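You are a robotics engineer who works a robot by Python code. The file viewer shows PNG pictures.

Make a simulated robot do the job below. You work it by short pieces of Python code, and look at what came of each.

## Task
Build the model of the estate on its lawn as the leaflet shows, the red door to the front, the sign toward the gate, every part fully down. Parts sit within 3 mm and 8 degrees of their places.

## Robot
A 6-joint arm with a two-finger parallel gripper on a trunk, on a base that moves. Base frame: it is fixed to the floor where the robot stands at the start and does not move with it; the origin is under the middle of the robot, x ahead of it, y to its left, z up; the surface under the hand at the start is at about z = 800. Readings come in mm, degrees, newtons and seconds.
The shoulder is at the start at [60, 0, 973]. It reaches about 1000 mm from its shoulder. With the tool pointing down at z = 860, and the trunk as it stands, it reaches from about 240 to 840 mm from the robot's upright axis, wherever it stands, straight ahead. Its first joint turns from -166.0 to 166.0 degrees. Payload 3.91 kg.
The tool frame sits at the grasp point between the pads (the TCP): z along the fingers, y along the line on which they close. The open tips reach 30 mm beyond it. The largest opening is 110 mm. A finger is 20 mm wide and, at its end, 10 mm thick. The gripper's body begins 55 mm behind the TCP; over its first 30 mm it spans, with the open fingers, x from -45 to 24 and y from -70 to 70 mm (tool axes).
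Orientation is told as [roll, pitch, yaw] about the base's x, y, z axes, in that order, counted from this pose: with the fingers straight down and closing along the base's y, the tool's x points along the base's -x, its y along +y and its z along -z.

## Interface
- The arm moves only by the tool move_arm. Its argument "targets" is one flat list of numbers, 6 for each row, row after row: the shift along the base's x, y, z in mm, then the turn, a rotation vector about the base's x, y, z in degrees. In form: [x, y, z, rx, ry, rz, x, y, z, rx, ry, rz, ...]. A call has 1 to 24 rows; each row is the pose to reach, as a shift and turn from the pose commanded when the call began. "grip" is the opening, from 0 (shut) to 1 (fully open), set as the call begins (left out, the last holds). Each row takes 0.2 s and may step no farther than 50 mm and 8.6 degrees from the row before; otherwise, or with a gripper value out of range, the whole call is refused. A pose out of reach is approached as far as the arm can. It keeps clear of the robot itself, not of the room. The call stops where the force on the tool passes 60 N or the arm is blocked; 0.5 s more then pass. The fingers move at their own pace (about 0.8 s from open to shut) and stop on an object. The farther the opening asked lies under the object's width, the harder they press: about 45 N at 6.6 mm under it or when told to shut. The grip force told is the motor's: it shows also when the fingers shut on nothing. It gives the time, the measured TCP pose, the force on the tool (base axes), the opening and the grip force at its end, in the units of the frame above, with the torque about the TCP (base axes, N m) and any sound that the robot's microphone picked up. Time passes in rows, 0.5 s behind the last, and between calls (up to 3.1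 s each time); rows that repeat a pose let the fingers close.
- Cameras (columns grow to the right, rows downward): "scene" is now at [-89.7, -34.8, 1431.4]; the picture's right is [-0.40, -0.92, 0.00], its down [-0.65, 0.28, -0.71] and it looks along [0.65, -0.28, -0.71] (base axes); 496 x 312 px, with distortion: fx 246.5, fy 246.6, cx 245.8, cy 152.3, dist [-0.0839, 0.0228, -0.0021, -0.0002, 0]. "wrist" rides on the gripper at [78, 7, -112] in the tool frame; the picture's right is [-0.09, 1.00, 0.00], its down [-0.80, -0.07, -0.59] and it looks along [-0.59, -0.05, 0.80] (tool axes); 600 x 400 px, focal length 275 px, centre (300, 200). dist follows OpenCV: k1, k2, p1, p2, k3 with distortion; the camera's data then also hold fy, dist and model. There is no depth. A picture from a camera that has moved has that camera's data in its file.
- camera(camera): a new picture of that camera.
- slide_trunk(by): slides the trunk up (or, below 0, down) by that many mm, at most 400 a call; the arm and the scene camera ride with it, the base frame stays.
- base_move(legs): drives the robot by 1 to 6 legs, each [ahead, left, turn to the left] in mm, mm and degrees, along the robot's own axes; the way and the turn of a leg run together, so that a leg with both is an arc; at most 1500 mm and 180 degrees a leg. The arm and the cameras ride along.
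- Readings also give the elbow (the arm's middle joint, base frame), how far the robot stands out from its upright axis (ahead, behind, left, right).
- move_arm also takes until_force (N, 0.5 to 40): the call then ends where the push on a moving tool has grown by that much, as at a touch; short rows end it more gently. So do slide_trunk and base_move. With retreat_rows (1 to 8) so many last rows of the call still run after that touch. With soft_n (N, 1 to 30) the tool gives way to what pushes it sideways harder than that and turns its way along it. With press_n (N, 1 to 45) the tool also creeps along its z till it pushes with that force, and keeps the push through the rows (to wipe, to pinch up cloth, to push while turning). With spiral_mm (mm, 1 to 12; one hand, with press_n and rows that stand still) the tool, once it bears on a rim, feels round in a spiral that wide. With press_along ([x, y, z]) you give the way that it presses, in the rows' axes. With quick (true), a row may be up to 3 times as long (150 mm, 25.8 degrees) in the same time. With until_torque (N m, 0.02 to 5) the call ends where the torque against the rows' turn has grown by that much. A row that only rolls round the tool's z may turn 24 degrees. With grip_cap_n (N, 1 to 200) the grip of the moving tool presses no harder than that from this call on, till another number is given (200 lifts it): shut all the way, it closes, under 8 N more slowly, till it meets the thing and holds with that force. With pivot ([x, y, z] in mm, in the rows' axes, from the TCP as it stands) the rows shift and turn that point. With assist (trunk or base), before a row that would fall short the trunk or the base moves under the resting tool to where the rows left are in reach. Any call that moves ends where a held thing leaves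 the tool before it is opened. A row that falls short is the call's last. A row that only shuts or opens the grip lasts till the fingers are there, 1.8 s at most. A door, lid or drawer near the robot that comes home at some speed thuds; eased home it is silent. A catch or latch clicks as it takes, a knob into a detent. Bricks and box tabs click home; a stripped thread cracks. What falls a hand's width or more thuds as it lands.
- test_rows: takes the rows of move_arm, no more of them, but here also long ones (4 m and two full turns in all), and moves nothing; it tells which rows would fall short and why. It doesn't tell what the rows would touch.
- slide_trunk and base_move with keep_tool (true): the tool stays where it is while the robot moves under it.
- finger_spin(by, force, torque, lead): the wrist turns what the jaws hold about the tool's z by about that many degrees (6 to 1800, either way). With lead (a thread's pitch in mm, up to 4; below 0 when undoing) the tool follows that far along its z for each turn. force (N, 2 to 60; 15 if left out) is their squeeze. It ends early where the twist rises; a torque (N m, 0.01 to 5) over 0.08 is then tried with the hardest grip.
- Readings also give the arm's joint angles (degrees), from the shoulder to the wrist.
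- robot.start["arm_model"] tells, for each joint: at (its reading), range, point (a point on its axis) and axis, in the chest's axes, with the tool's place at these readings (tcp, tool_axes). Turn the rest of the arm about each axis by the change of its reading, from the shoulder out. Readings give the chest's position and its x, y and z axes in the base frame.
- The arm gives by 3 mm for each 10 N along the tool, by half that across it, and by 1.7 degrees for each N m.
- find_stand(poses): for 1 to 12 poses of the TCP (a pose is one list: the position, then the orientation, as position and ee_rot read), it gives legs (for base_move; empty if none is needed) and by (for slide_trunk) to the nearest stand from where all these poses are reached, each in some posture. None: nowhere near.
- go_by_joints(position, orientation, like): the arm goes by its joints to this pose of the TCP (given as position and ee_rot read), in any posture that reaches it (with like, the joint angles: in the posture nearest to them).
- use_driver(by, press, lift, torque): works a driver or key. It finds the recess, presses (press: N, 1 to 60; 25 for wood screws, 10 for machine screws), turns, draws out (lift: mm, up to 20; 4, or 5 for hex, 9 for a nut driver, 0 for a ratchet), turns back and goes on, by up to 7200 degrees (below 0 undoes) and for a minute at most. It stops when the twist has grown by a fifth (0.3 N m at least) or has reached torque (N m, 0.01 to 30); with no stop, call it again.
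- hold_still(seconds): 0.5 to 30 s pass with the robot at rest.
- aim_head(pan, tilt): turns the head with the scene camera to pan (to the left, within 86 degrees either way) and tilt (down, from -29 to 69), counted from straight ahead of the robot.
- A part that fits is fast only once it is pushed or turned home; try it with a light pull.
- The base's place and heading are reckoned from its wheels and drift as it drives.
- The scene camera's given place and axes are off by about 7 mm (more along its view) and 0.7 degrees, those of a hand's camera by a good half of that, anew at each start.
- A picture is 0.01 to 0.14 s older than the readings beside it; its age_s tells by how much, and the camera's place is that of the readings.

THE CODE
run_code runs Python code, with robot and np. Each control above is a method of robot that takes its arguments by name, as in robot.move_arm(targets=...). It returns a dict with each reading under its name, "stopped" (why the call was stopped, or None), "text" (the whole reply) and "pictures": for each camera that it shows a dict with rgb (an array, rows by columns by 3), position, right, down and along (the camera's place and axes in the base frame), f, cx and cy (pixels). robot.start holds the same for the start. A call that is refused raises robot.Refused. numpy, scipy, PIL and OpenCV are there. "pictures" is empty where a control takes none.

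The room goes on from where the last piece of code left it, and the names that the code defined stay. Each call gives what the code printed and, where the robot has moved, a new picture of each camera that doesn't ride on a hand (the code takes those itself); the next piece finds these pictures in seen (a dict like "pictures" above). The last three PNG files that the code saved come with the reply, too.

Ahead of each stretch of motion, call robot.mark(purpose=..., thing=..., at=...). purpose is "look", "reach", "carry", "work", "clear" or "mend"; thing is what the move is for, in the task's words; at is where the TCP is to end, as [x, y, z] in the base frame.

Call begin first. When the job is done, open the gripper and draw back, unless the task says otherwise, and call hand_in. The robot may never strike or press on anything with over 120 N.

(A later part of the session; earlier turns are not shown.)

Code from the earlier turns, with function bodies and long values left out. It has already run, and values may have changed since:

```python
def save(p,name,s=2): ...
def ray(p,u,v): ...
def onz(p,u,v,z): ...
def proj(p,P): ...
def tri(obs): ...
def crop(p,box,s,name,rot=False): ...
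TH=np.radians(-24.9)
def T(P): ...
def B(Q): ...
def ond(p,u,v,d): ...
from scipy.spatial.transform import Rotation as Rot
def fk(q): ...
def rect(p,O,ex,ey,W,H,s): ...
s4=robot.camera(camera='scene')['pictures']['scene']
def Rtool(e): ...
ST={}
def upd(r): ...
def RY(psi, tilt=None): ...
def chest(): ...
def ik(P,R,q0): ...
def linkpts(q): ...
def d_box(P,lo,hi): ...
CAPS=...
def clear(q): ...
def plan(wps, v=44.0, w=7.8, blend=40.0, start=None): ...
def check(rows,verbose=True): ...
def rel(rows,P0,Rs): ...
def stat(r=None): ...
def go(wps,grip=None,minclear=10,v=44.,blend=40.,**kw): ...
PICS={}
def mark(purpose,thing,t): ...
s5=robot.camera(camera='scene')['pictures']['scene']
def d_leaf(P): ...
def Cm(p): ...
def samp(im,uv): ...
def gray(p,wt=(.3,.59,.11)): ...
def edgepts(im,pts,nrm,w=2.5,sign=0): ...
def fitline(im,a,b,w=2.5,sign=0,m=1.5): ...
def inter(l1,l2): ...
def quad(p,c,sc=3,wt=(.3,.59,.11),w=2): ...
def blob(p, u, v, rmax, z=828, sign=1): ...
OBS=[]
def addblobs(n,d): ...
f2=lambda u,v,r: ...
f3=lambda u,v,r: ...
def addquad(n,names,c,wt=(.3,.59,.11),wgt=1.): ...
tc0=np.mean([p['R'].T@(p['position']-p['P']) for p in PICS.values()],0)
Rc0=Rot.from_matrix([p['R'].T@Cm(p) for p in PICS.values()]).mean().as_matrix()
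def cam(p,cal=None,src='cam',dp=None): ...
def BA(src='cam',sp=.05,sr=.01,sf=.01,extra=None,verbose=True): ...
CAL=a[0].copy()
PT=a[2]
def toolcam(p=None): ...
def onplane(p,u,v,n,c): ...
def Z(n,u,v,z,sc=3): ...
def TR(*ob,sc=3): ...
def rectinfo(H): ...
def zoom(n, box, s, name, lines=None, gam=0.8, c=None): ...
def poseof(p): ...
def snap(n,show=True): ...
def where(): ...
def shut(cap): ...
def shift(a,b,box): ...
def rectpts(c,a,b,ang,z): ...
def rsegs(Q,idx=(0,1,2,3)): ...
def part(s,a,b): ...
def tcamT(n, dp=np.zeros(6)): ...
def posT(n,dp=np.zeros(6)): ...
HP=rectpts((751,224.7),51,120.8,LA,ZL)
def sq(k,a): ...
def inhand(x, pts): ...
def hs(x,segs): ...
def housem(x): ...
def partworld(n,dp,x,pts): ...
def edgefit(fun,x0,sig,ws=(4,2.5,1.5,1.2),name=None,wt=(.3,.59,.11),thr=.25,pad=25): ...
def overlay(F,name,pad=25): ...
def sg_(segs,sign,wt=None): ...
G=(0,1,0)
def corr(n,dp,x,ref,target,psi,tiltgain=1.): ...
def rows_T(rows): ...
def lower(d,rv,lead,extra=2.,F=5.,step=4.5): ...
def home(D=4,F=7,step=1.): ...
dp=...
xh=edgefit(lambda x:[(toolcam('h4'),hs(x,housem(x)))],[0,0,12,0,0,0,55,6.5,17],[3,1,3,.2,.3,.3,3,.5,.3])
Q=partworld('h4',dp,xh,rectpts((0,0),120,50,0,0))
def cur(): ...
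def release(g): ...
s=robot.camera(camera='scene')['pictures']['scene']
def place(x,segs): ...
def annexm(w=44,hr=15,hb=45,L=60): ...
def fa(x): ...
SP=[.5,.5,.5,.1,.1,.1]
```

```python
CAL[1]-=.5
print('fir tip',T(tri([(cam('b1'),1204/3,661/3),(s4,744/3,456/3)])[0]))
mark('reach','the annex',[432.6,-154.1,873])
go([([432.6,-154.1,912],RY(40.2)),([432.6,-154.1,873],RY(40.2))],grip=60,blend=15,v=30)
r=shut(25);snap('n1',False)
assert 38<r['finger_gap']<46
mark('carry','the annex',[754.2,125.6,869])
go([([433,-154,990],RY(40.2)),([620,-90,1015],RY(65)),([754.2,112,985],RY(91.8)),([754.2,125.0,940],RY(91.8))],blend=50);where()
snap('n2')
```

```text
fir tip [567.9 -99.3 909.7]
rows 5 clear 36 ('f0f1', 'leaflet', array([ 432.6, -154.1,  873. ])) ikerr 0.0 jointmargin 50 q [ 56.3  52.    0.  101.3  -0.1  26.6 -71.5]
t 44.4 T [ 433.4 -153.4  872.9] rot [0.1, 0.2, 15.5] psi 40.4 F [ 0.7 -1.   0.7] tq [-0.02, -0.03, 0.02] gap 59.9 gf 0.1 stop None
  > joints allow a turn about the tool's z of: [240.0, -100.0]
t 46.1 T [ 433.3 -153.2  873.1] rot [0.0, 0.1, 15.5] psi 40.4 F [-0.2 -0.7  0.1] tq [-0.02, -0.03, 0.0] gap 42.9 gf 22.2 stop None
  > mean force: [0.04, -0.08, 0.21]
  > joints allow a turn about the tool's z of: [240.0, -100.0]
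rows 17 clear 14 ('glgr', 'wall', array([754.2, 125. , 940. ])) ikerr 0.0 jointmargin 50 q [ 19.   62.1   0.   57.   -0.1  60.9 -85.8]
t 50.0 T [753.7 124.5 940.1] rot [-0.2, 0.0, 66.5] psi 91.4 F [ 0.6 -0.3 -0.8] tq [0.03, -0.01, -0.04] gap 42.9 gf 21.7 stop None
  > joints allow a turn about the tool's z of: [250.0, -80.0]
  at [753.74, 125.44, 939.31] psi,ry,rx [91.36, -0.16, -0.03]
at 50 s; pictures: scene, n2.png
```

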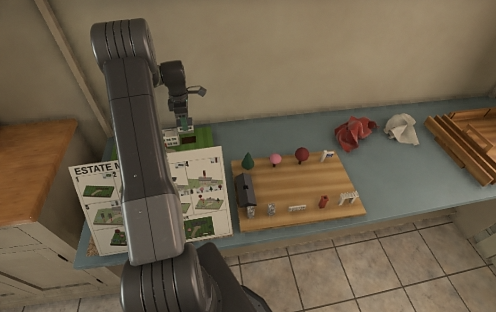

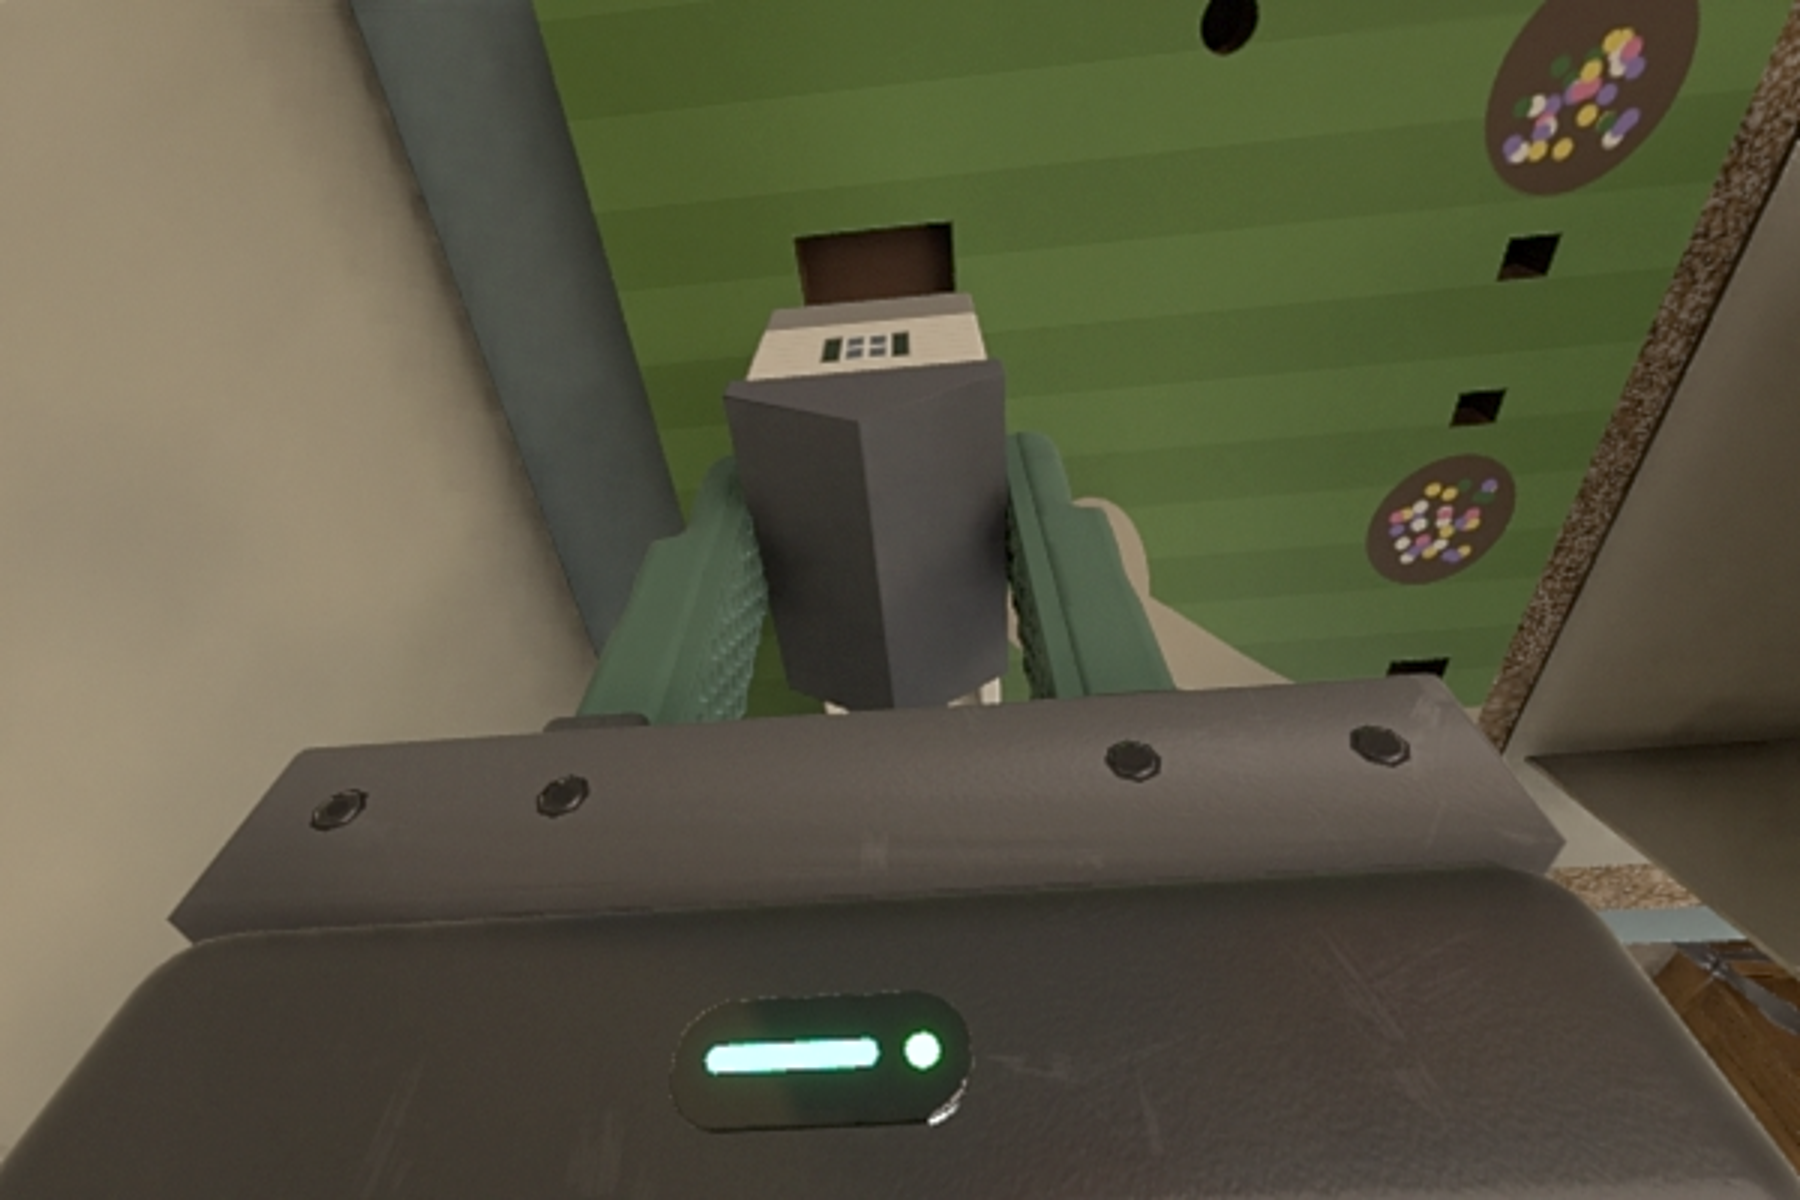

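```python
addblobs('n2',dict(La2=f3(1529,256,14),La1=f3(1478,408,13)))
addquad('n2',['LaFR','LaNR',None,None],[(794,237),(953,221),(955,291),(805,305)],wt=G)
addblobs('h2',dict(La1=f3(333,653,13)))
p=PICS['h2'];im=gray(p,G)
l0=fitline(im,np.array([733,122])/3,np.array([993,99])/3,1.5,-1)
print(np.array(l0)*3)
OBS+=[('h2','LhNL',inter(l0,fitline(im,np.array([733,123])/3,np.array([735,134])/3,1.5,0,.8)),.7),('h2','LhFL',inter(l0,fitline(im,np.array([993,99])/3,np.array([993,109])/3,1.5,0,.8)),.7)]
print(OBS[-2:])
def cam(p,cal=None,src=None,dp=None):
    cal=CAL if cal is None else cal
    if 'est' not in PICS[p]:posT(p)
    p=PICS[p];P,R=p['est']
    if dp is not None:P=P+dp[:3];R=Rot.from_rotvec(dp[3:],degrees=True).as_matrix()@R
    o=P+R@(tc0+cal[:3]);C=R@Rc0@Rot.from_rotvec(cal[3:6],degrees=True).as_matrix()
    return dict(position=o,right=C[:,0],down=C[:,1],along=C[:,2],f=p['f']*(1+cal[6]/100),cx=p['cx'],cy=p['cy'],rgb=p['rgb'])
a=BA('m',.5,.12,sf=.5,extra=lambda x:[(x[1]-2.85)/.25,(x[7]-824.1)/.3])
for k,v in a[2].items():
    if k[0]=='L':print(k,v,(v-PT[k]))
```

```text
n2 La2 [509.5  85.9] side 11.4 dia 12.9
n2 La1 [492.5 136.2] side 11.4 dia 12.9
n2 [[793.2, 237.5], [951.9, 221.1], [955.7, 292.8], [805.0, 306.7]]
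h2 La1 [111.1 217.9] side 11.3 dia 12.8
[[733.  122.5]
 [992.9  97.4]]
[('h2', 'LhNL', array([244. ,  40.9]), 0.7), ('h2', 'LhFL', array([330.8,  32.5]), 0.7)]
m cost 5.3 rms 0.055 cal [0.26, 2.92, -0.05, 0.03, 0.13, 0.09, 0.07, 824.1] sd [0.7, 0.23, 0.8, 0.11, 0.06, 0.09, 0.27, 0.3]
[]
La1 [583.6 155.1 824.1] [0.4 0.1 0. ]
La2 [585.1 113.1 824.1] [0.4 0.1 0. ]
LaFL [773.9 156.6 824.1] [0.3 0.  0. ]
LaFR [775.8  95.9 824.1] [0.4 0.1 0. ]
LaNL [733.2 155.5 824.1] [ 0.3 -0.   0. ]
LaNR [735.   94.6 824.1] [0.3 0.  0. ]
Lcherry [672.8 327.1 824.1] [ 0.1 -0.1  0. ]
Lfir [671.7  56.9 824.1] [ 0.5 -0.2 -0. ]
LhFL [774.7 285.8 824.1] [ 0.1 -0.   0. ]
LhFR [778.6 165.2 824.1] [0.3 0.  0. ]
LhNL [723.8 284.1 824.1] [ 0.1 -0.   0. ]
LhNR [727.8 163.4 824.1] [ 0.3 -0.   0. ]
Lmaple [755.6 394.7 824.1] [ 0.1 -0.  -0. ]
Lpl [567.7 334.6 824.1] [ 0.  -0.3  0. ]
Lpr [570.  262.8 824.1] [ 0.2 -0.2  0. ]
Lsign [565.1 416.5 824.1] [-0.2 -0.2  0. ]
at 50 s; pictures: none, as the robot has not moved
```

```python
CAL=a[0].copy();ZL=a[1];PT=a[2];LA=1.9
HC=np.mean([PT[k] for k in ('LhNR','LhNL','LhFL','LhFR')],0);AC=np.mean([PT[k] for k in ('LaNR','LaNL','LaFL','LaFR')],0)
HP=rectpts(HC,51,120.8,LA,ZL);AP=rectpts(AC,40.8,60.8,LA,ZL)
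SL=[1,1,.7,.12,.12,.2]
def fann(n,name=None):
    def m(x):
        a=annexm(x[6],x[7],x[8]);Qb=rectpts((0,0),60,40,0,-x[8]);Qt=rectpts((0,0),60,40,0,-6)
        return [part(a['sides'][0],0,.25),part(a['sides'][1],.75,1),part(a['sides'][1],0,.2),part(a['far'][0],0,.5),part(a['far'][1],.4,1)]+a['ridge']+a['bot']+[(Qb[0],Qt[0]),(Qb[1],Qt[1]),a['near'][0]]
    return edgefit(lambda x:[(toolcam(n),hs(x,m(x)))],[0,0,-11,0,0,0,43.7,14,46],[3,.5,2,.5,.7,.3,.3,.5,.4],name=name)
def lann(n,k,name=None):
    S=rsegs(AP);return edgefit(lambda x:[(tcamT(n,x),sg_([S[3],part(S[0],0,k),part(S[2],1-k,1)]+rsegs(sq('La2',11.3))+rsegs(sq('La1',11.3)),-1,G))],np.zeros(6),SL,name=name)
xa=fann('n2','a.png');dp=lann('n2',.25)
d,rv=corr('n2',dp,xa,[0,0,-xa[8]],[AC[0],AC[1],836],90+LA,.7)
def glide(d,rv,v=25,lead=.5,grip=None):
    n=max(3,int(np.ceil(np.linalg.norm(d)/v*1.5)));u=(1-np.cos(np.linspace(0,np.pi,n+1)[1:]))/2
    rows=[[d[0]*min(1,k/lead),d[1]*min(1,k/lead),d[2]*k,*(np.array(rv)*min(1,k/lead))] for k in u]
    r=upd(robot.move_arm(targets=rows_T(rows),**({} if grip is None else dict(grip=grip/110.))));stat();return r
if np.abs(d[:2]).max()<3 and np.abs(rv).max()<1.5:
    glide(d,rv);snap('n3',False)
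    xa=fann('n3');dp=lann('n3',.05,'b.png')
    d,rv=corr('n3',dp,xa,[0,0,-xa[8]],[AC[0],AC[1],812.3],90+LA,.5)
```

```text
fit [-0.51, 0.28, -10.53, 0.03, -1.29, 0.11, 43.75, 14.07, 46.06] 
  sd [0.18, 0.06, 0.31, 0.21, 0.2, 0.15, 0.17, 0.41, 0.38] 
  res [-0.1, -0.1, 0.2, -0.1, -0.1, 0.0, -0.1, -1.3, 0.4, -0.2]
fit [-0.09, 0.16, -0.34, 0.02, -0.04, -0.04] 
  sd [0.25, 0.26, 0.34, 0.11, 0.1, 0.06] 
  res [-0.0, 0.1, 0.1, -0.2, 0.3, -1.2, 0.5, -0.1, 0.5, -1.2, 0.2]
part at [753.53, 126.1, 882.38] shift [1.05, 0.4, -46.38] turn [-0.89, 0.1, 0.47]
t 51.6 T [754.8 127.4 894.2] rot [0.4, 0.9, 66.9] psi 91.8 F [ 0.3 -0.1 -0.2] tq [-0.02, 0.01, -0.02] gap 42.9 gf 21.7 stop None
  > joints allow a turn about the tool's z of: [250.0, -80.0]
fit [-0.56, 0.22, -10.48, -0.03, -1.27, -0.03, 43.74, 14.08, 46.09] 
  sd [0.18, 0.07, 0.34, 0.21, 0.19, 0.16, 0.18, 0.41, 0.38] 
  res [-0.0, 0.0, 0.6, -0.3, -0.0, 0.0, -0.1, -1.2, 0.4, -0.2]
fit [0.26, -0.36, -0.05, 0.01, 0.01, 0.12] 
  sd [0.19, 0.19, 0.32, 0.11, 0.1, 0.06] 
  res [-0.0, -0.3, -0.1, -1.2, 0.4, -0.2, 0.3, -1.2, 0.3, -0.1, 0.4]
part at [754.58, 125.81, 837.27] shift [-0.28, -0.04, -24.97] turn [-0.15, -0.18, -0.01]
at 52 s; pictures: scene, a.png, b.png
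```

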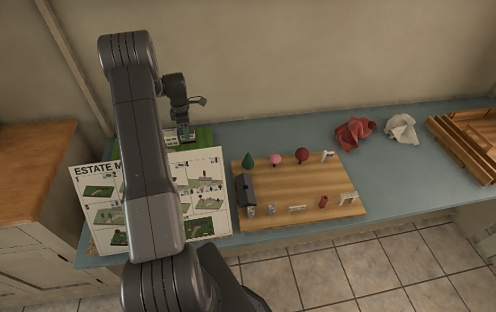

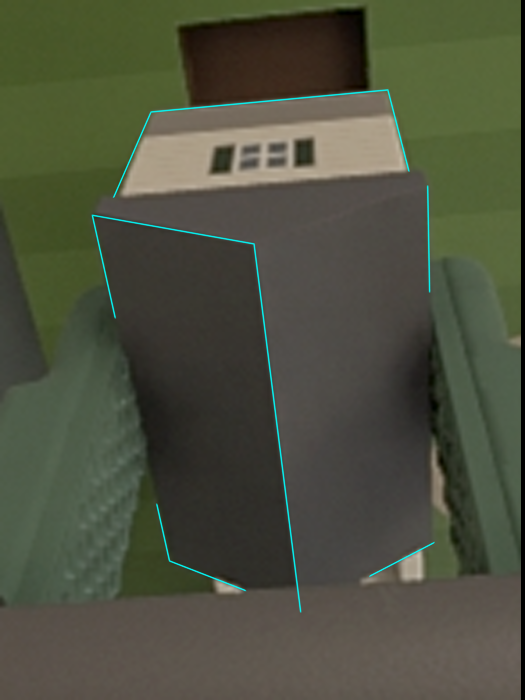

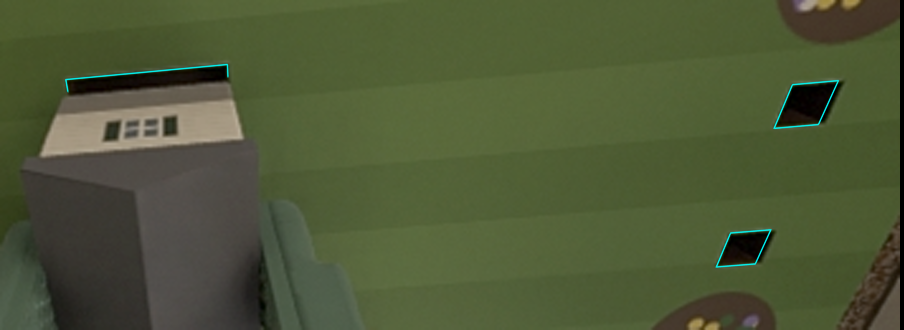

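```python
r=lower(d,rv,8,extra=6,F=7,step=3.5);snap('n4')
def ah(k): return rsegs(rectpts(PT[k],12.6,10.6,LA,ZL))
xa=fann('n4');dp=edgefit(lambda x:[(tcamT('n4',x),sg_(ah('La1')+ah('La2'),-1,G))],np.zeros(6),SL)
print(partworld('n4',dp,xa,rectpts((0,0),60,40,0,-46)))
```

```text
t 54.0 T [754.9 124.8 869.9] rot [0.0, 0.8, 66.9] psi 91.8 F [ 0.1  0.  -0.8] tq [0.0, -0.02, 0.01] gap 42.9 gf 21.7 stop stopped in row 9: the force on the tool changed by as much as was asked; the commanded pose now lies on the row's line, as far along as the tool got
  > joints allow a turn about the tool's z of: [250.0, -80.0]
  > stopped in row 9: the force on the tool changed by as much as was asked; the commanded pose now lies on the row's line, as far along as the tool got
  at [755.2, 125.17, 869.01] psi,ry,rx [91.85, -0.04, -0.76]
fit [0.9, 0.15, -11.09, 0.14, -0.68, -0.14, 43.83, 13.97, 45.98] 
  sd [0.31, 0.07, 0.29, 0.19, 0.5, 0.16, 0.18, 0.44, 0.37] 
  res [-0.0, -0.0, -0.1, -0.0, 0.1, -0.0, 0.2, -0.1, 0.0, -3.5]
fit [-0.82, 0.16, 0.17, 0.02, -0.0, 0.0] 
  sd [0.46, 0.48, 0.47, 0.11, 0.11, 0.14] 
  res [-0.1, -0.0, -0.1, -0.2, -0.3, -0.2, -0.2, -0.1]
[[775.   96.6 812.1]
 [735.   95.5 812.2]
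 [733.2 155.4 812.1]
 [773.2 156.6 812. ]]
at 54 s; pictures: scene, n4.png
```

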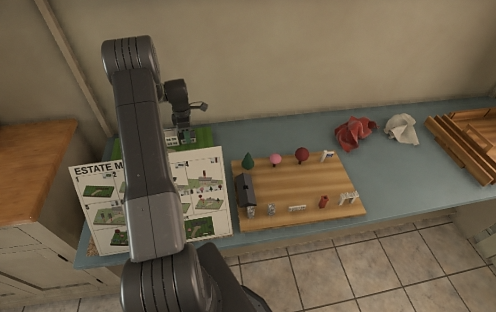

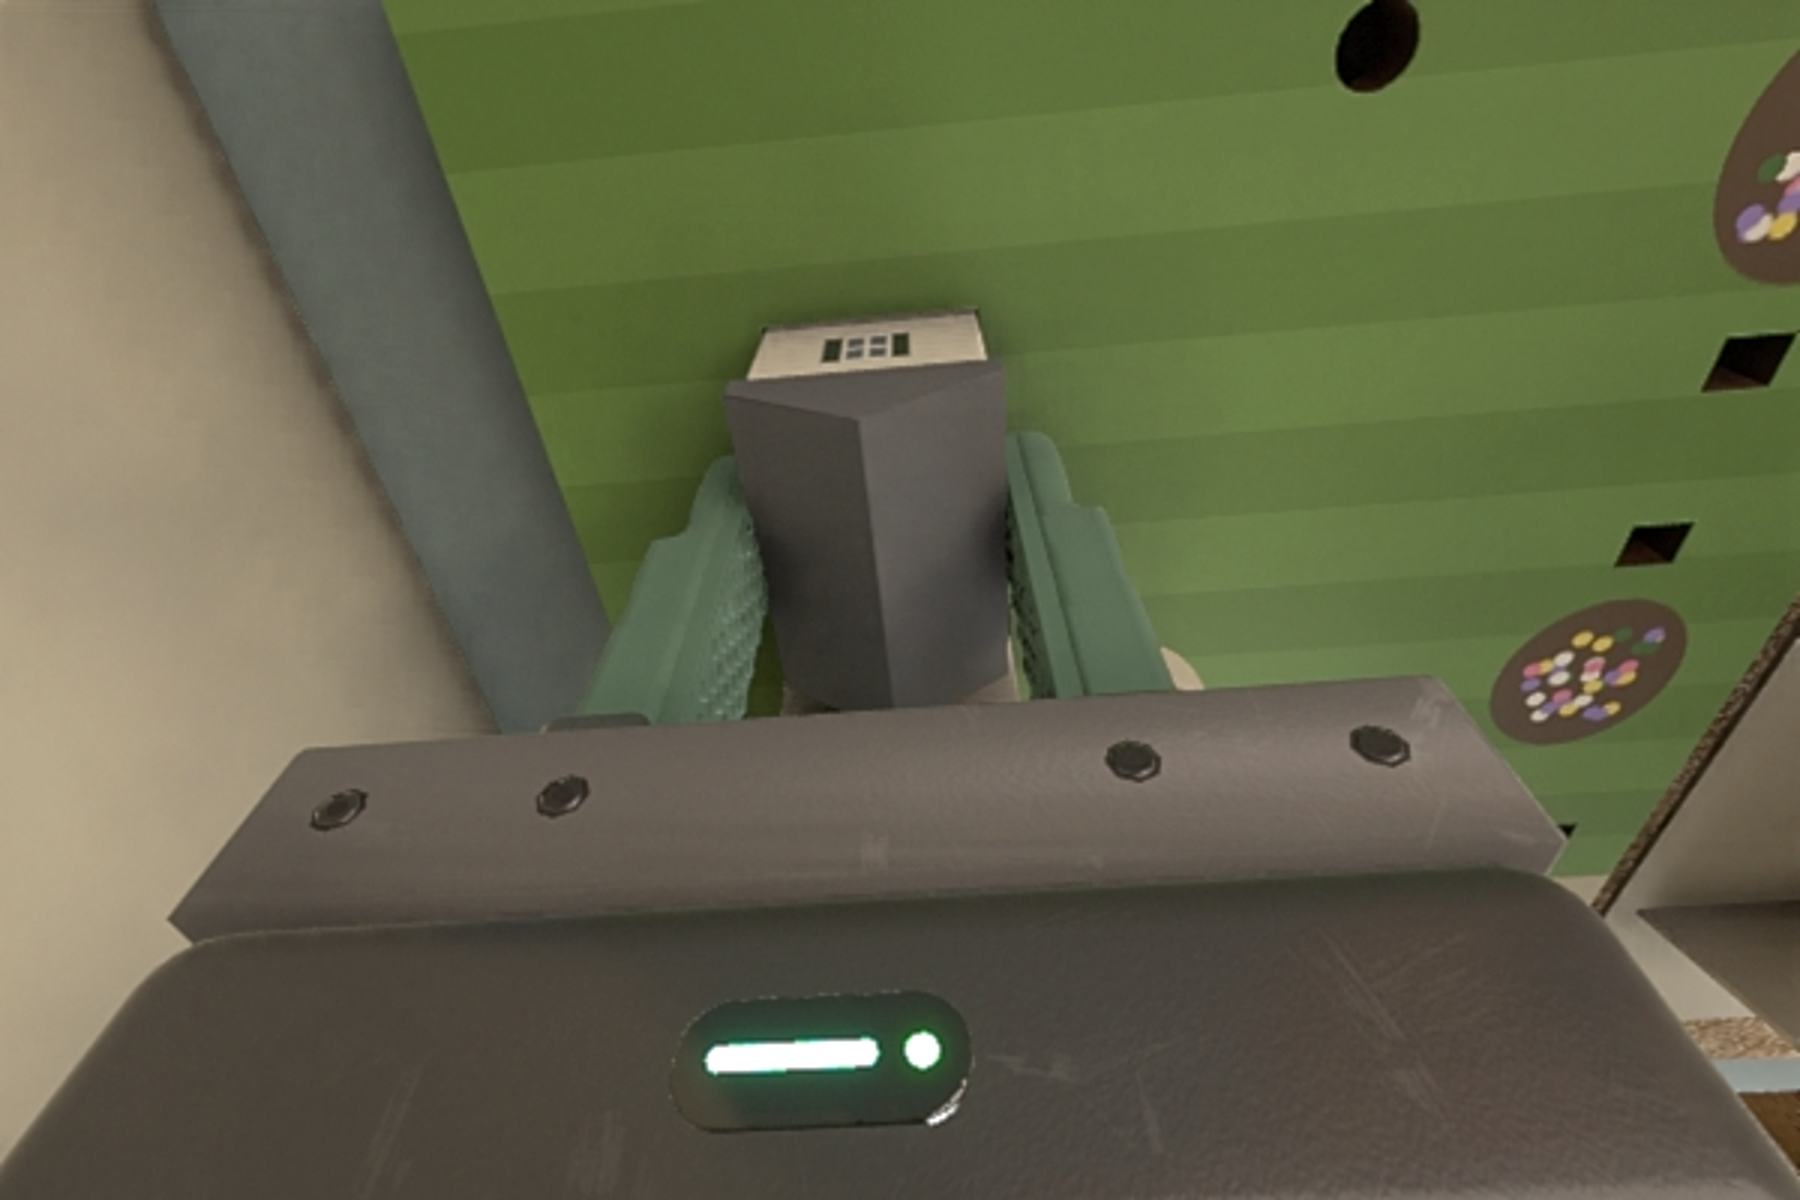

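```python
print('BR',Z('n0',1482,332,804),'foot far',Z('b1',1385,365,806),Z('l1',418,108,806),'gussets',Z('l1',483,349,806),Z('h2',230,771,806))
o,d_=ray(cam('w2'),600-376/2,400-510/2)
print('TL',T(tri([(cam('w2'),600-376/2,400-510/2),(s5,274/4,665/4)])[0]))
for z in (1065,1070,1075,1080):print(z,T(onz(cam('w2'),600-420/2,400-518/2,z)),T(onz(cam('w2'),600-1199/2,400-764/2,z)),T(onz(s5,888/4,583/4,z)),T(onz(s5,274/4,665/4,z)))
print('scene check',T(onz(s4,697/3,708/3,804)),T(onz(s5,843/4,505/4,824)))
def clear2(q):
    L=linkpts(q);return {a+b:round(d_leaf(np.linspace(L[a],L[b],40)).min()-rad) for a,b,rad in CAPS}
def d_leaf(P):
    def seg(a,b):
        a=np.array(a,float);b=np.array(b,float);x=P[:,[0,2]]-a+np.c_[P[:,1]*0.03,0*P[:,1]];t=np.clip(x@(b-a)/((b-a)@(b-a)),0,1);return np.linalg.norm(x-t[:,None]*(b-a),axis=1)
    lat=lambda lo,hi:np.maximum(0,np.maximum(lo-P[:,1],P[:,1]-hi))
    return np.minimum(np.hypot(seg([315,803],[457,1076]),lat(-12,418)),np.hypot(seg([520,805],[440,1030]),lat(70,345)))
q0=[56,52,0,101,0,27,-30]
for ty in (0,10,15,20,25,30,35,-20,-30,-40):
    q=q0
    for k in np.linspace(0,1,6): q,e=ik(B([461,-73.5,849]),RY(0,[0,ty*k,0]),q)
    print('roof',ty,q,clear2(q),linkpts(q)['f1'])
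for tx,ty in ((0,0),(10,0),(20,0),(30,0),(0,-15),(0,-30)):
    q=q0
    for k in np.linspace(0,1,6): q,e=ik(B([365,-77,872]),RY(-90,[tx*k,ty*k,0]),q)
    print('pillar',tx,ty,q,clear2(q),linkpts(q)['f1'])
s=seen['scene'];L=linkpts(ST['joint angles'])
overlay([(s,[(B(L[a]),B(L[b])+.01) for a,b,_ in CAPS[1:]])],'a.png',30)
```

```text
BR [317.6  -9.7 804. ] foot far [508.6  -3.2 806. ] [498.7 419.3 806. ] gussets [491.2 336.6 806. ] [503.8  88.4 806. ]
TL [ 445.   404.1 1083.7]
1065 [ 454.5  390.  1065. ] [ 468.4   32.2 1065. ] [ 466.5   -4.5 1065. ] [ 462.8  419.5 1065. ]
1070 [ 452.9  387.6 1070. ] [ 466.6   36.4 1070. ] [ 461.7   -4.3 1070. ] [ 458.   415.5 1070. ]
1075 [ 451.4  385.1 1075. ] [ 464.9   40.5 1075. ] [ 456.9   -4.1 1075. ] [ 453.3  411.5 1075. ]
1080 [ 449.9  382.7 1080. ] [ 463.1   44.7 1080. ] [ 452.1   -4.  1080. ] [ 448.5  407.5 1080. ]
scene check [309.1  -1.2 804. ] [827.1  24.  824. ]
roof 0 [ 44.7  54.4   0.  105.    0.1  20.5 -19.8] {'shel': 197, 'f0f1': -33, 'f1wr': -19, 'wrfl': 18, 'camcam': 26, 'glgr': 46, 'gltl': 69, 'grtr': 135} [ 483.   -12.2 1054.2]
roof 10 [ 43.2  56.1   0.  100.5  -5.7  32.9 -13.2] {'shel': 189, 'f0f1': -10, 'f1wr': 8, 'wrfl': 31, 'camcam': 25, 'glgr': 46, 'gltl': 69, 'grtr': 142} [ 511.1  -10.1 1048.5]
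roof 15 [ 42.5  57.4   0.   97.9  -7.1  39.2 -11.5] {'shel': 183, 'f0f1': 1, 'f1wr': 24, 'wrfl': 42, 'camcam': 25, 'glgr': 46, 'gltl': 69, 'grtr': 146} [ 526.5   -9.7 1043.8]
roof 20 [ 41.9  58.8   0.   95.1  -8.   45.5 -10.3] {'shel': 177, 'f0f1': 11, 'f1wr': 40, 'wrfl': 56, 'camcam': 26, 'glgr': 47, 'gltl': 69, 'grtr': 150} [ 542.    -9.4 1037.8]
roof 25 [41.3 60.4  0.  92.3 -8.7 51.6 -9.5] {'shel': 169, 'f0f1': 20, 'f1wr': 57, 'wrfl': 70, 'camcam': 29, 'glgr': 47, 'gltl': 69, 'grtr': 149} [ 557.2   -9.2 1030.4]
roof 30 [40.8 62.2  0.  89.4 -9.3 57.6 -8.8] {'shel': 161, 'f0f1': 27, 'f1wr': 74, 'wrfl': 81, 'camcam': 34, 'glgr': 48, 'gltl': 70, 'grtr': 147} [ 572.    -9.1 1021.7]
roof 35 [40.4 64.1  0.  86.6 -9.8 63.6 -8.3] {'shel': 152, 'f0f1': 33, 'f1wr': 92, 'wrfl': 88, 'camcam': 40, 'glgr': 49, 'gltl': 70, 'grtr': 146} [ 586.2   -9.  1011.7]
roof -20 [ 55.4  52.9   0.  105.2  67.   10.9 -95.5] {'shel': 212, 'f0f1': 16, 'f1wr': 17, 'wrfl': 17, 'camcam': 32, 'glgr': 26, 'gltl': 49, 'grtr': 125} [ 451.7  -79.7 1064. ]
roof -30 [  66.8   55.4    0.   108.4  109.3   20.7 -148.3] {'shel': 219, 'f0f1': 77, 'f1wr': 41, 'wrfl': 17, 'camcam': 32, 'glgr': 17, 'gltl': 40, 'grtr': 121} [ 388.1 -128.9 1043.8]
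roof -40 [  73.3   59.8    0.   111.9  123.1   35.  -169.2] {'shel': 215, 'f0f1': 99, 'f1wr': 53, 'wrfl': 16, 'camcam': 31, 'glgr': 10, 'gltl': 33, 'grtr': 119} [ 338.6 -137.4 1014.1]
pillar 0 0 [ 51.2  48.7   0.  118.6   0.1  12.6  63.6] {'shel': 222, 'f0f1': 7, 'f1wr': 7, 'wrfl': 27, 'camcam': 3, 'glgr': 39, 'gltl': 69, 'grtr': 60} [ 393.9  -18.6 1077.2]
pillar 10 0 [ 57.2  49.1   0.  111.5  19.6  26.1  39.6] {'shel': 226, 'f0f1': 23, 'f1wr': 23, 'wrfl': 42, 'camcam': 10, 'glgr': 52, 'gltl': 79, 'grtr': 57} [ 415.1  -71.7 1081.3]
pillar 20 0 [ 62.3  51.    0.  106.2  26.3  38.1  29.7] {'shel': 226, 'f0f1': 60, 'f1wr': 60, 'wrfl': 56, 'camcam': 23, 'glgr': 63, 'gltl': 81, 'grtr': 54} [ 421.5 -116.7 1075.9]
pillar 30 0 [ 66.3  54.    0.  101.3  29.7  49.5  24.2] {'shel': 222, 'f0f1': 94, 'f1wr': 97, 'wrfl': 69, 'camcam': 40, 'glgr': 74, 'gltl': 78, 'grtr': 51} [ 424.3 -156.3 1063.1]
pillar 0 -15 [ 63.1  47.4   0.  115.6  61.9  10.5  -8.6] {'shel': 237, 'f0f1': 60, 'f1wr': 60, 'wrfl': 38, 'camcam': 28, 'glgr': 39, 'gltl': 63, 'grtr': 55} [ 374.1  -86.7 1086.9]
pillar 0 -30 [ 81.6  51.9   0.  119.1 108.2  26.2 -72.9] {'shel': 251, 'f0f1': 150, 'f1wr': 125, 'wrfl': 49, 'camcam': 48, 'glgr': 41, 'gltl': 60, 'grtr': 53} [ 279.1 -139.2 1059.3]
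at 54 s; pictures: a.png
```

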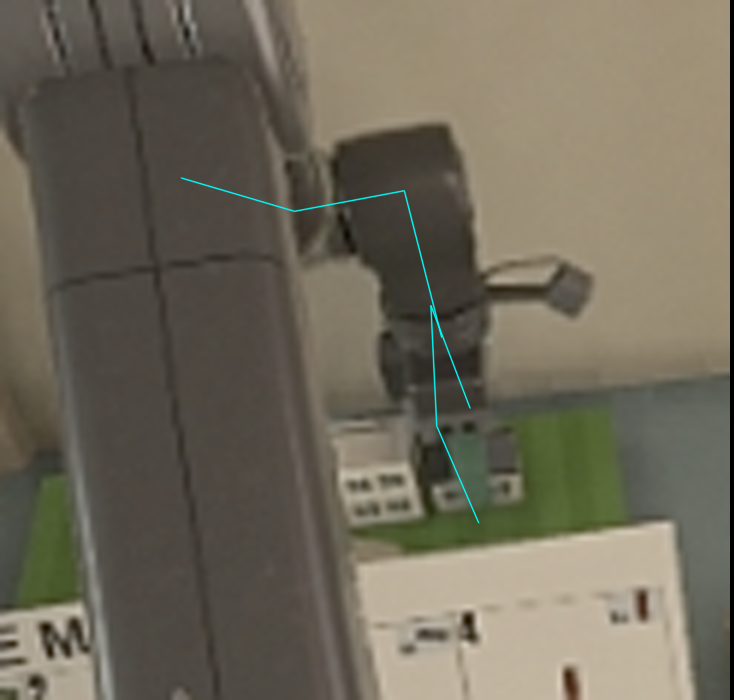

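```python
print('fir foot',TR(('n0',802,714),('h1',1745,806)),Z('h1',1745,806,816),'tip',TR(('b1',1204,661),('b2',1608,845)))
ZB=816
# obstacles: (d,s, half d, half s, angle, top z)
OB=dict(fir=(565,-99,22,22,0,872),fir2=(565,-99,13,13,0,893),fir3=(565,-99,6,6,0,912),cherry=(563,-204,21,21,0,882),maple=(560,-309,24,24,0,900),sign=(556,-432,7,25,0,890),
 roof=(461,-73.5,64,30,0,832),roof2=(461,-73.5,64,15,0,850),p1=(366,-76,10,10,0,866),p2=(365,-147,10,10,0,866),gate=(362,-240,3,32,0,850),chim=(360,-330,10,10,0,882),arch=(358,-424,11,31,0,875),
 house=(751.2,224.6,25,60,LA,878),annex=(754.5,125.7,22,30,LA,872),lawn=(688,230,140,210,LA,824),board=(467,-260,150,225,0,816))
def boxpts(x,y,z,n=6.):
    g=np.stack(np.meshgrid(*[np.linspace(a,b,max(2,int((b-a)/n)+1)) for a,b in (x,y,z)],indexing='ij'),-1)
    m=np.ones(g.shape[:3],bool);m[1:-1,1:-1,1:-1]=False;return g[m]
HELD=None
def handpts(g):
    h=g/2
    L=[boxpts((-24,24),(-70,70),(-100,-52),10),boxpts((-45,-24),(-35,35),(-100,-55),10),boxpts((62,105),(-12,32),(-138,-95),10)]
    for s in (1,-1):
        L+=[boxpts((-10,13),sorted((s*h,s*(h+11))),(0,30)),boxpts((-10,13),sorted((s*h,s*(h+18))),(-52,3))]
    if HELD is not None:L.append(HELD)
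    return np.vstack(L)
def nearby(rows,g,lim=15):
    H=handpts(g);best={}
    P0,Rs=cur();rr=[(P0,Rs)]+rows
    rr=rr[1:]+[((a[0]+b[0])/2,Rot.from_matrix([a[1],b[1]]).mean().as_matrix()) for a,b in zip(rr,rr[1:])]
    for P,R in rr:
        W=T(H@R.T+P)
        for k,(d,s,a,b,an,z) in OB.items():
            X=Rot.from_euler('z',-an,degrees=True).apply(W-[d,s,0]);v=d_box(X,[-a,-b,700],[a,b,z]).min()
            if v<best.get(k,(lim,))[0]:best[k]=(round(float(v),1),T(P).round().tolist())
    print('  near',best);return best
def go(wps,grip=None,minclear=10,v=44.,blend=40.,ok=(),dry=False,**kw):
    rows=plan(wps,v=v,blend=blend);c,e,l=check(rows);nb=nearby(rows,grip or ST['finger_gap'])
    if dry:return rows
    assert c>=minclear and e<1 and l>1,'unsafe path'
    assert all(x[0]>=3 for k,x in nb.items() if k not in ok),'too near'
    P0,Rs=cur()
    while rows:
        k=min(len(rows),24)
        a=dict(targets=rel(rows[:k],P0,Rs),**kw)
        if grip is not None:a['grip']=grip/110.
        r=upd(robot.move_arm(**a))
        if r['stopped']:break
        P0,Rs=rows[k-1];rows=rows[k:]
    stat();assert not r['stopped'] or kw;return r
def stat(r=None):
    r=r or ST
    print('t',r['clock'],'T',T(r['position']),'rot',r['ee_rot'],'psi',round(r['ee_rot'][2]-np.degrees(TH),1),'F',T(r['ft_force']),'tq',r['torque'],'gap',r['finger_gap'],'gf',r['gripper_force'],'chest z',r['chest position'][2])
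    for l in r['text'].split('\n'):
        if not any(l.startswith(k) for k in ('clock','position','ee_rot','ft_force','torque','finger_gap','gripper_force','joint','elbow','trunk tr','robot x','stands','chest','head pan')): print('  >',l[:160])
mark('clear','the annex',[754.5,125,960])
release(60)
mark('reach','the roof',[474,-73.5,849])
go([([754.5,124,975],RY(91.8)),([620,-50,1005],RY(35,[0,12,0])),([495,-74,990],RY(0,[0,25,0])),([486,-74,945],RY(-.8,[0,25,0]))],blend=40,grip=78);where()
snap('r0')
s6=robot.camera(camera='scene')['pictures']['scene'];L=linkpts(ST['joint angles'])
overlay([(s6,[(B(L[a]),B(L[b])+.01) for a,b,_ in CAPS[1:]])],'a.png',40)
```

```text
fir foot (array([ 565.2, -102.3,  818.3]), [0.8, 0.8]) [569.3 -98.1 816. ] tip (array([567.3, -97.7, 908.8]), [2.3, 2.3])
t 54.5 T [754.4 126.2 869.1] rot [0.2, 0.7, 66.9] psi 91.8 F [-0.1  0.4 -0.5] tq [0.0, -0.01, 0.04] gap 60.0 gf 0.0 chest z 1118.4
  > mean force: [0.05, 0.26, -0.08]
rows 18 clear 14 ('glgr', 'wall', array([754.2, 125.1, 921.6])) ikerr 0.0 jointmargin 44 q [ 40.6  50.3   0.   89.   -7.2  65.  -10.4]
  near {}
t 58.6 T [486.8 -75.7 944.6] rot [-0.5, 25.3, -25.7] psi -0.8 F [ 0.2  0.4 -0.7] tq [0.03, -0.06, 0.03] gap 78.3 gf 0.0 chest z 1118.8
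  at [486.43, -75.58, 944.1] psi,ry,rx [-0.59, 25.36, -0.26]
at 59 s; pictures: scene, r0.png, a.png
```

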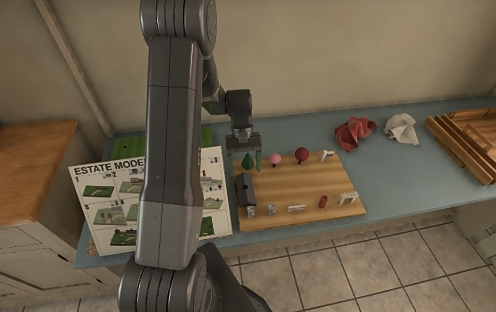

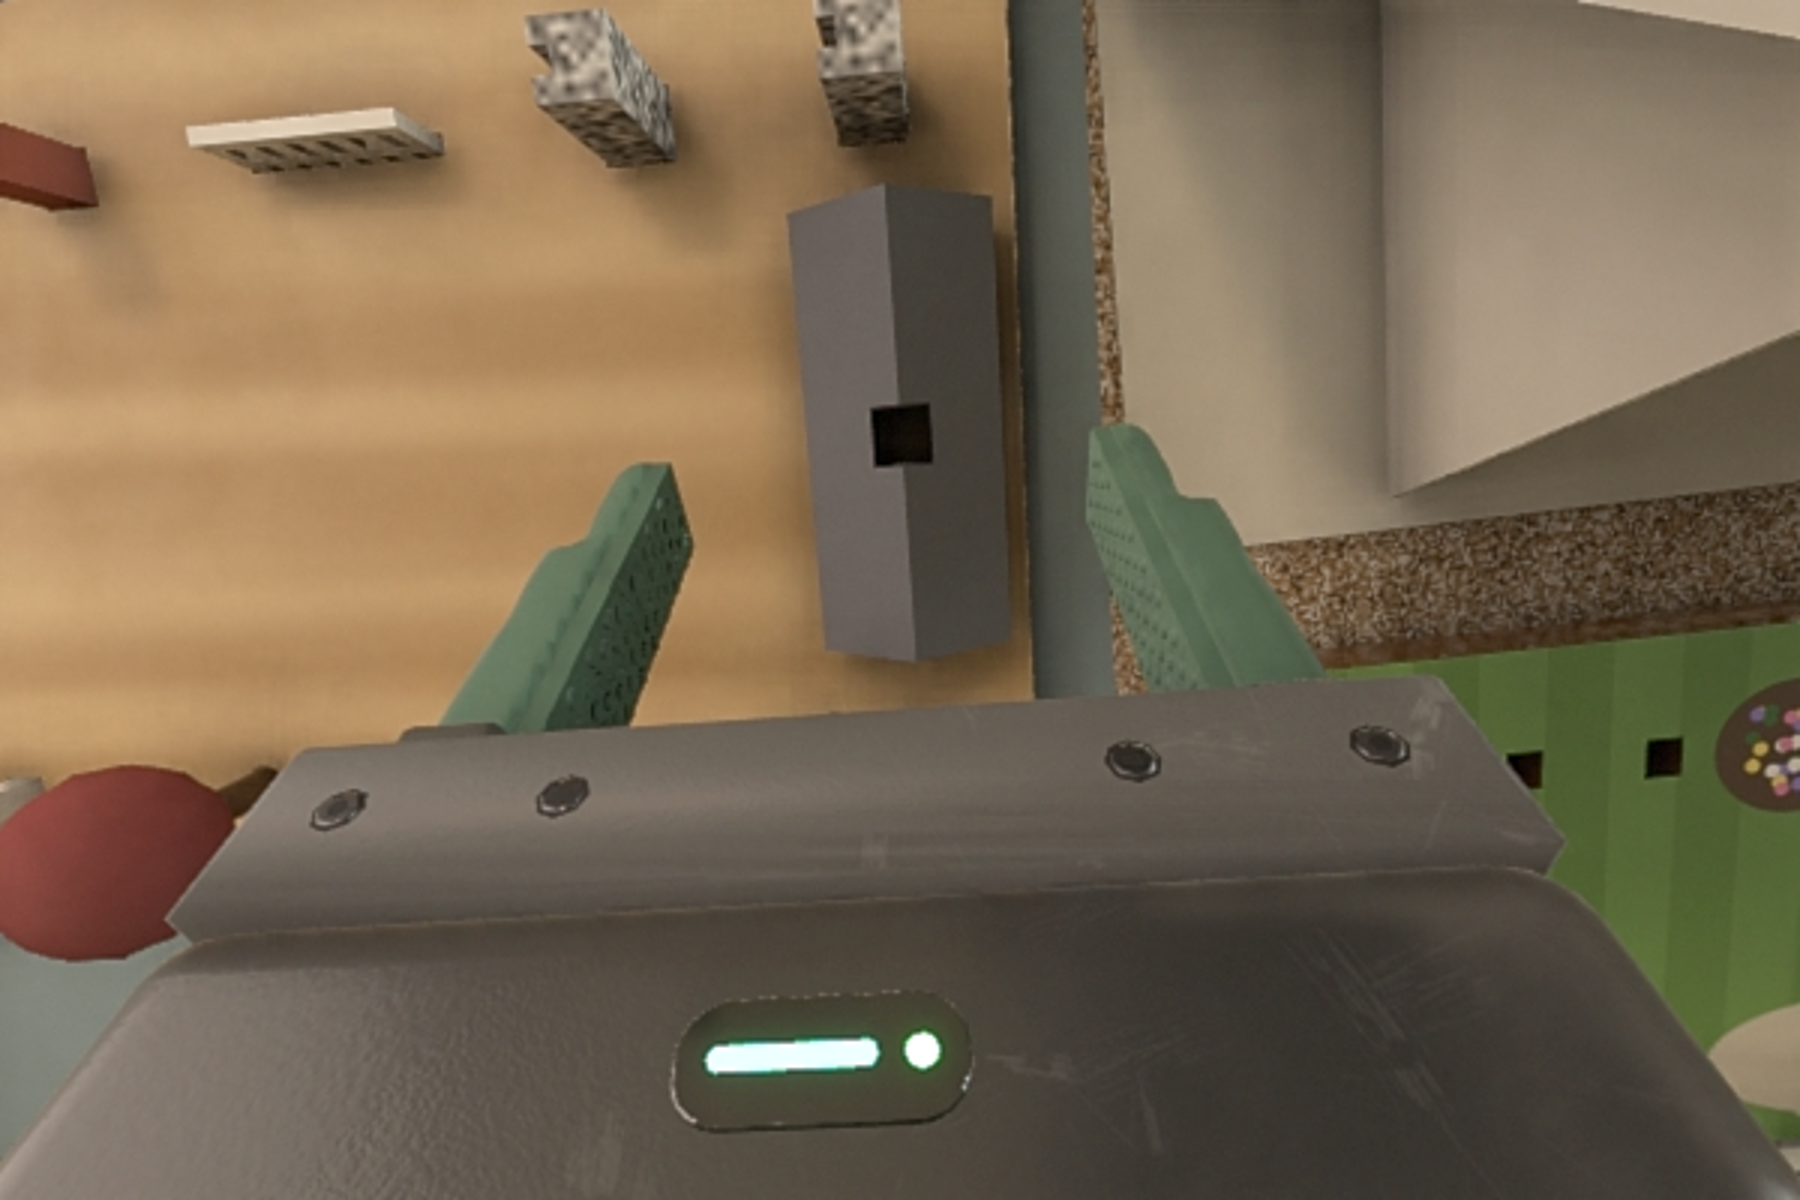

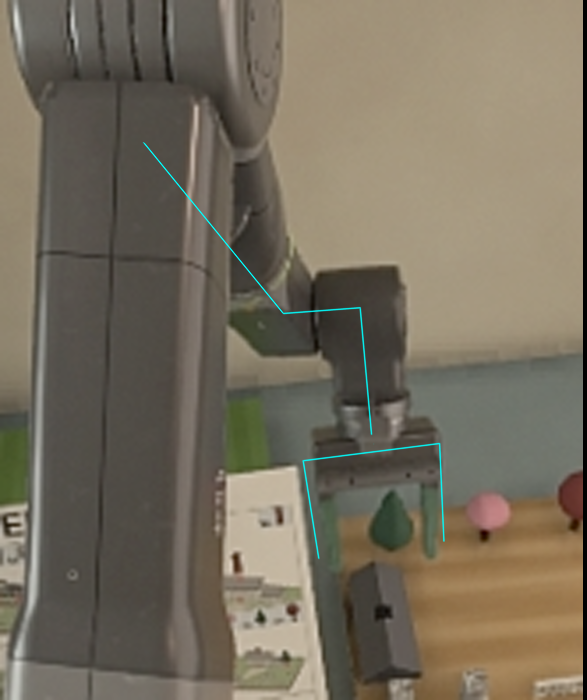

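```python
def roofm(L,W,hr,he,a=17):
    E=rectpts((0,0),L,W,0,0);E2=rectpts((0,0),L,W,0,-he);r0=np.array([-L/2,0,hr]);r1=np.array([L/2,0,hr]);Hh=rectpts((0,0),a,a,0,hr*(1-a/W));h0=np.array([-a/2,0,hr]);h1=np.array([a/2,0,hr])
    return dict(left=[(E[1],E[2])],right=[(E[3],E[0])],far=[(E[2],r1),(r1,E[3])],near=[(E[0],r0),(r0,E[1])],ridge=[(r0,h0),(h1,r1)],lowr=[(E2[3],E2[0])],lown=[(E2[0],E2[1])],
                hole=sg_([(Hh[0],h0),(h0,Hh[1]),(Hh[1],Hh[2]),(Hh[2],h1),(h1,Hh[3]),(Hh[3],Hh[0])],-1))
def fr(x):
    m=roofm(*x[4:9])
    return [(tcamT('r0'),place(x,m['left']+m['right']+m['far']+m['near']+m['ridge']+m['hole'])),
            (tcamT('b1',x[9:15]),place(x,sg_(m['lowr']+m['lown'],-1)+sg_(m['right'],1)+m['hole']+m['ridge'][:1])),
            (tcamT('b2',x[15:21]),place(x,sg_([part(m['lowr'][0],.75,1),part(m['lowr'][0],0,.2),part(m['lown'][0],0,.6)],-1)+sg_([part(m['right'][0],.75,1),part(m['right'][0],0,.2)],1)+m['far'][1:])),
            (tcamT('n0',x[21:27]),place(x,sg_(m['lown']+[part(m['lowr'][0],0,.2)],-1)+m['hole']))]
xr=edgefit(fr,[461,-73.5,832,-.8,126,59,17,8,17]+[0]*18,[3,3,3,2,3,3,3,3,1]+SP*3,name='a.png',wt=(1,0,0))
RG=RY(0,[0,25,0]);RG=Rot.from_euler('z',xr[3],degrees=True).as_matrix()@RG
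go([([xr[0]+13,xr[1],890],RG),([xr[0]+13,xr[1],850],RG)],dry=True,v=25,blend=15)
print('pillars',TR(('r0',609,95),('n0',1087,307),('b2',1703,267)),TR(('r0',905,68),('n0',1278,468)),TR(('r0',676,162),('b1',1085,8)))
```

```text
fit [462.05, -73.9, 830.05, -1.22, 127.3, 57.73, 20.33, 7.82, 16.4, -0.92, 0.26, -0.3, 0.0, 0.11, 0.08, -0.13, 0.11, -0.04, 0.0, 0.02, 0.03, -0.49, 0.65, 0.03, 0.05, 0.03, 0.04] 
  sd [0.08, 0.07, 0.52, 0.09, 0.28, 0.23, 0.44, 0.25, 0.12, 0.33, 0.34, 0.43, 0.08, 0.09, 0.08, 0.39, 0.44, 0.44, 0.08, 0.08, 0.07, 0.3, 0.34, 0.42, 0.09, 0.09, 0.09] 
  res [-0.0, -0.0, -0.3, 0.2, 0.1, 0.1, -0.1, -0.0, -0.1, -0.0, -0.1, 0.8, 0.2, 0.0, 0.0, -0.0, -0.0, 0.1, 0.0, -0.0, -0.1, -0.1, -0.1, 0.0, 0.0, -0.1, 0.0, -0.0, -0.0, -0.0, -0.1, 0.1, 0.2, 0.1, 0.1, 0.1, -0.1, -0.0]
rows 7 clear 25 ('camcam', 'leaflet', array([484.8, -75.3, 936.3])) ikerr 0.0 jointmargin 51 q [41.3 61.2  0.  89.3 -7.9 53.9 -9.1]
  near {'fir2': (8.5, [475.0, -74.0, 850.0]), 'fir3': (6.2, [475.0, -74.0, 850.0]), 'roof': (8.7, [475.0, -74.0, 850.0]), 'fir': (9.7, [475.0, -74.0, 850.0]), 'board': (2.6, [475.0, -74.0, 850.0])}
pillars (array([ 375.6, -136.1,  862.7]), [0.1, 0.2, 0.1]) (array([377.1, -65. , 861.1]), [0.5, 0.5]) (array([ 378.9, -133. ,  822.6]), [0.2, 0.2])
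at 59 s; pictures: none, as the robot has not moved
```

```python
mark('reach','the roof',[474,-74.1,850])
go([([474,-74.1,890],RG),([474,-74.1,850],RG)],v=25,blend=15,ok=('board',));where();snap('r1',False)
r=shut(30);snap('r2',False)
assert 54<r['finger_gap']<60
del OB['roof'],OB['roof2']
def setheld(c,a,b,ang,z0,z1):
    global HELD
    P,R=cur();X=Rot.from_euler('z',ang,degrees=True).apply(boxpts((-a,a),(-b,b),(z0,z1)))+[c[0],c[1],0];HELD=(B(X)-P)@R
setheld(xr,64,29,xr[3],816,832)
def Rz(a): return Rot.from_euler('z',a,degrees=True).as_matrix()
RP=Rz(LA-90-xr[3])@RG
tp=HC+Rz(LA-90)@np.array([12,0,0]);print(tp)
mark('carry','the roof',[tp[0],tp[1],905])
go([([476,-76,975],RG),([560,-76,1010],Rz(-10)@RG),([670,0,1015],Rz(-45)@RG),([tp[0],tp[1]-15,985],RP),([tp[0],tp[1],935],RP)],blend=35,ok=('board',));where()
snap('r3')
```

```text
rows 7 clear 25 ('camcam', 'leaflet', array([484.6, -75.4, 936.3])) ikerr 0.0 jointmargin 51 q [41.3 61.1  0.  89.5 -7.9 53.8 -9.1]
  near {'fir2': (9.5, [474.0, -74.0, 850.0]), 'fir3': (7.3, [474.0, -74.0, 850.0]), 'roof': (8.5, [474.0, -74.0, 850.0]), 'fir': (10.2, [474.0, -74.0, 850.0]), 'board': (2.6, [474.0, -74.0, 850.0])}
t 60.3 T [474.1 -71.5 850.7] rot [0.0, 25.1, -25.9] psi -1.0 F [-0.2 -0.1 -0.1] tq [0.05, -0.02, -0.01] gap 78.3 gf 0.2 chest z 1118.8
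  at [473.68, -72.63, 850.64] psi,ry,rx [-1.15, 25.04, 0.53]
t 61.7 T [475.  -72.3 852.2] rot [0.1, 25.1, -25.9] psi -1.0 F [-0.4 -0.2  0.1] tq [-0.01, 0.01, 0.02] gap 57.6 gf 27.1 chest z 1118.8
  > mean force: [0.23, -0.07, 0.26]
[751.6 212.7 824.1]
rows 19 clear 15 ('glgr', 'wall', array([751.6, 212.7, 935. ])) ikerr 0.0 jointmargin 25 q [19.8 63.3  0.  53.7 27.8 64.3 80.7]
  near {'fir2': (11.5, [475.0, -73.0, 860.0]), 'fir3': (11.0, [475.0, -73.0, 860.0]), 'board': (8.3, [475.0, -73.0, 860.0])}
t 66.0 T [752.9 212.8 933.8] rot [-0.1, 24.7, -113.1] psi -88.2 F [ 0.9  0.3 -0.8] tq [-0.06, 0.0, 0.01] gap 57.6 gf 27.6 chest z 1117.6
  at [751.52, 212.34, 934.28] psi,ry,rx [-88.32, 0.89, 24.67]
at 66 s; pictures: scene, r3.png
```

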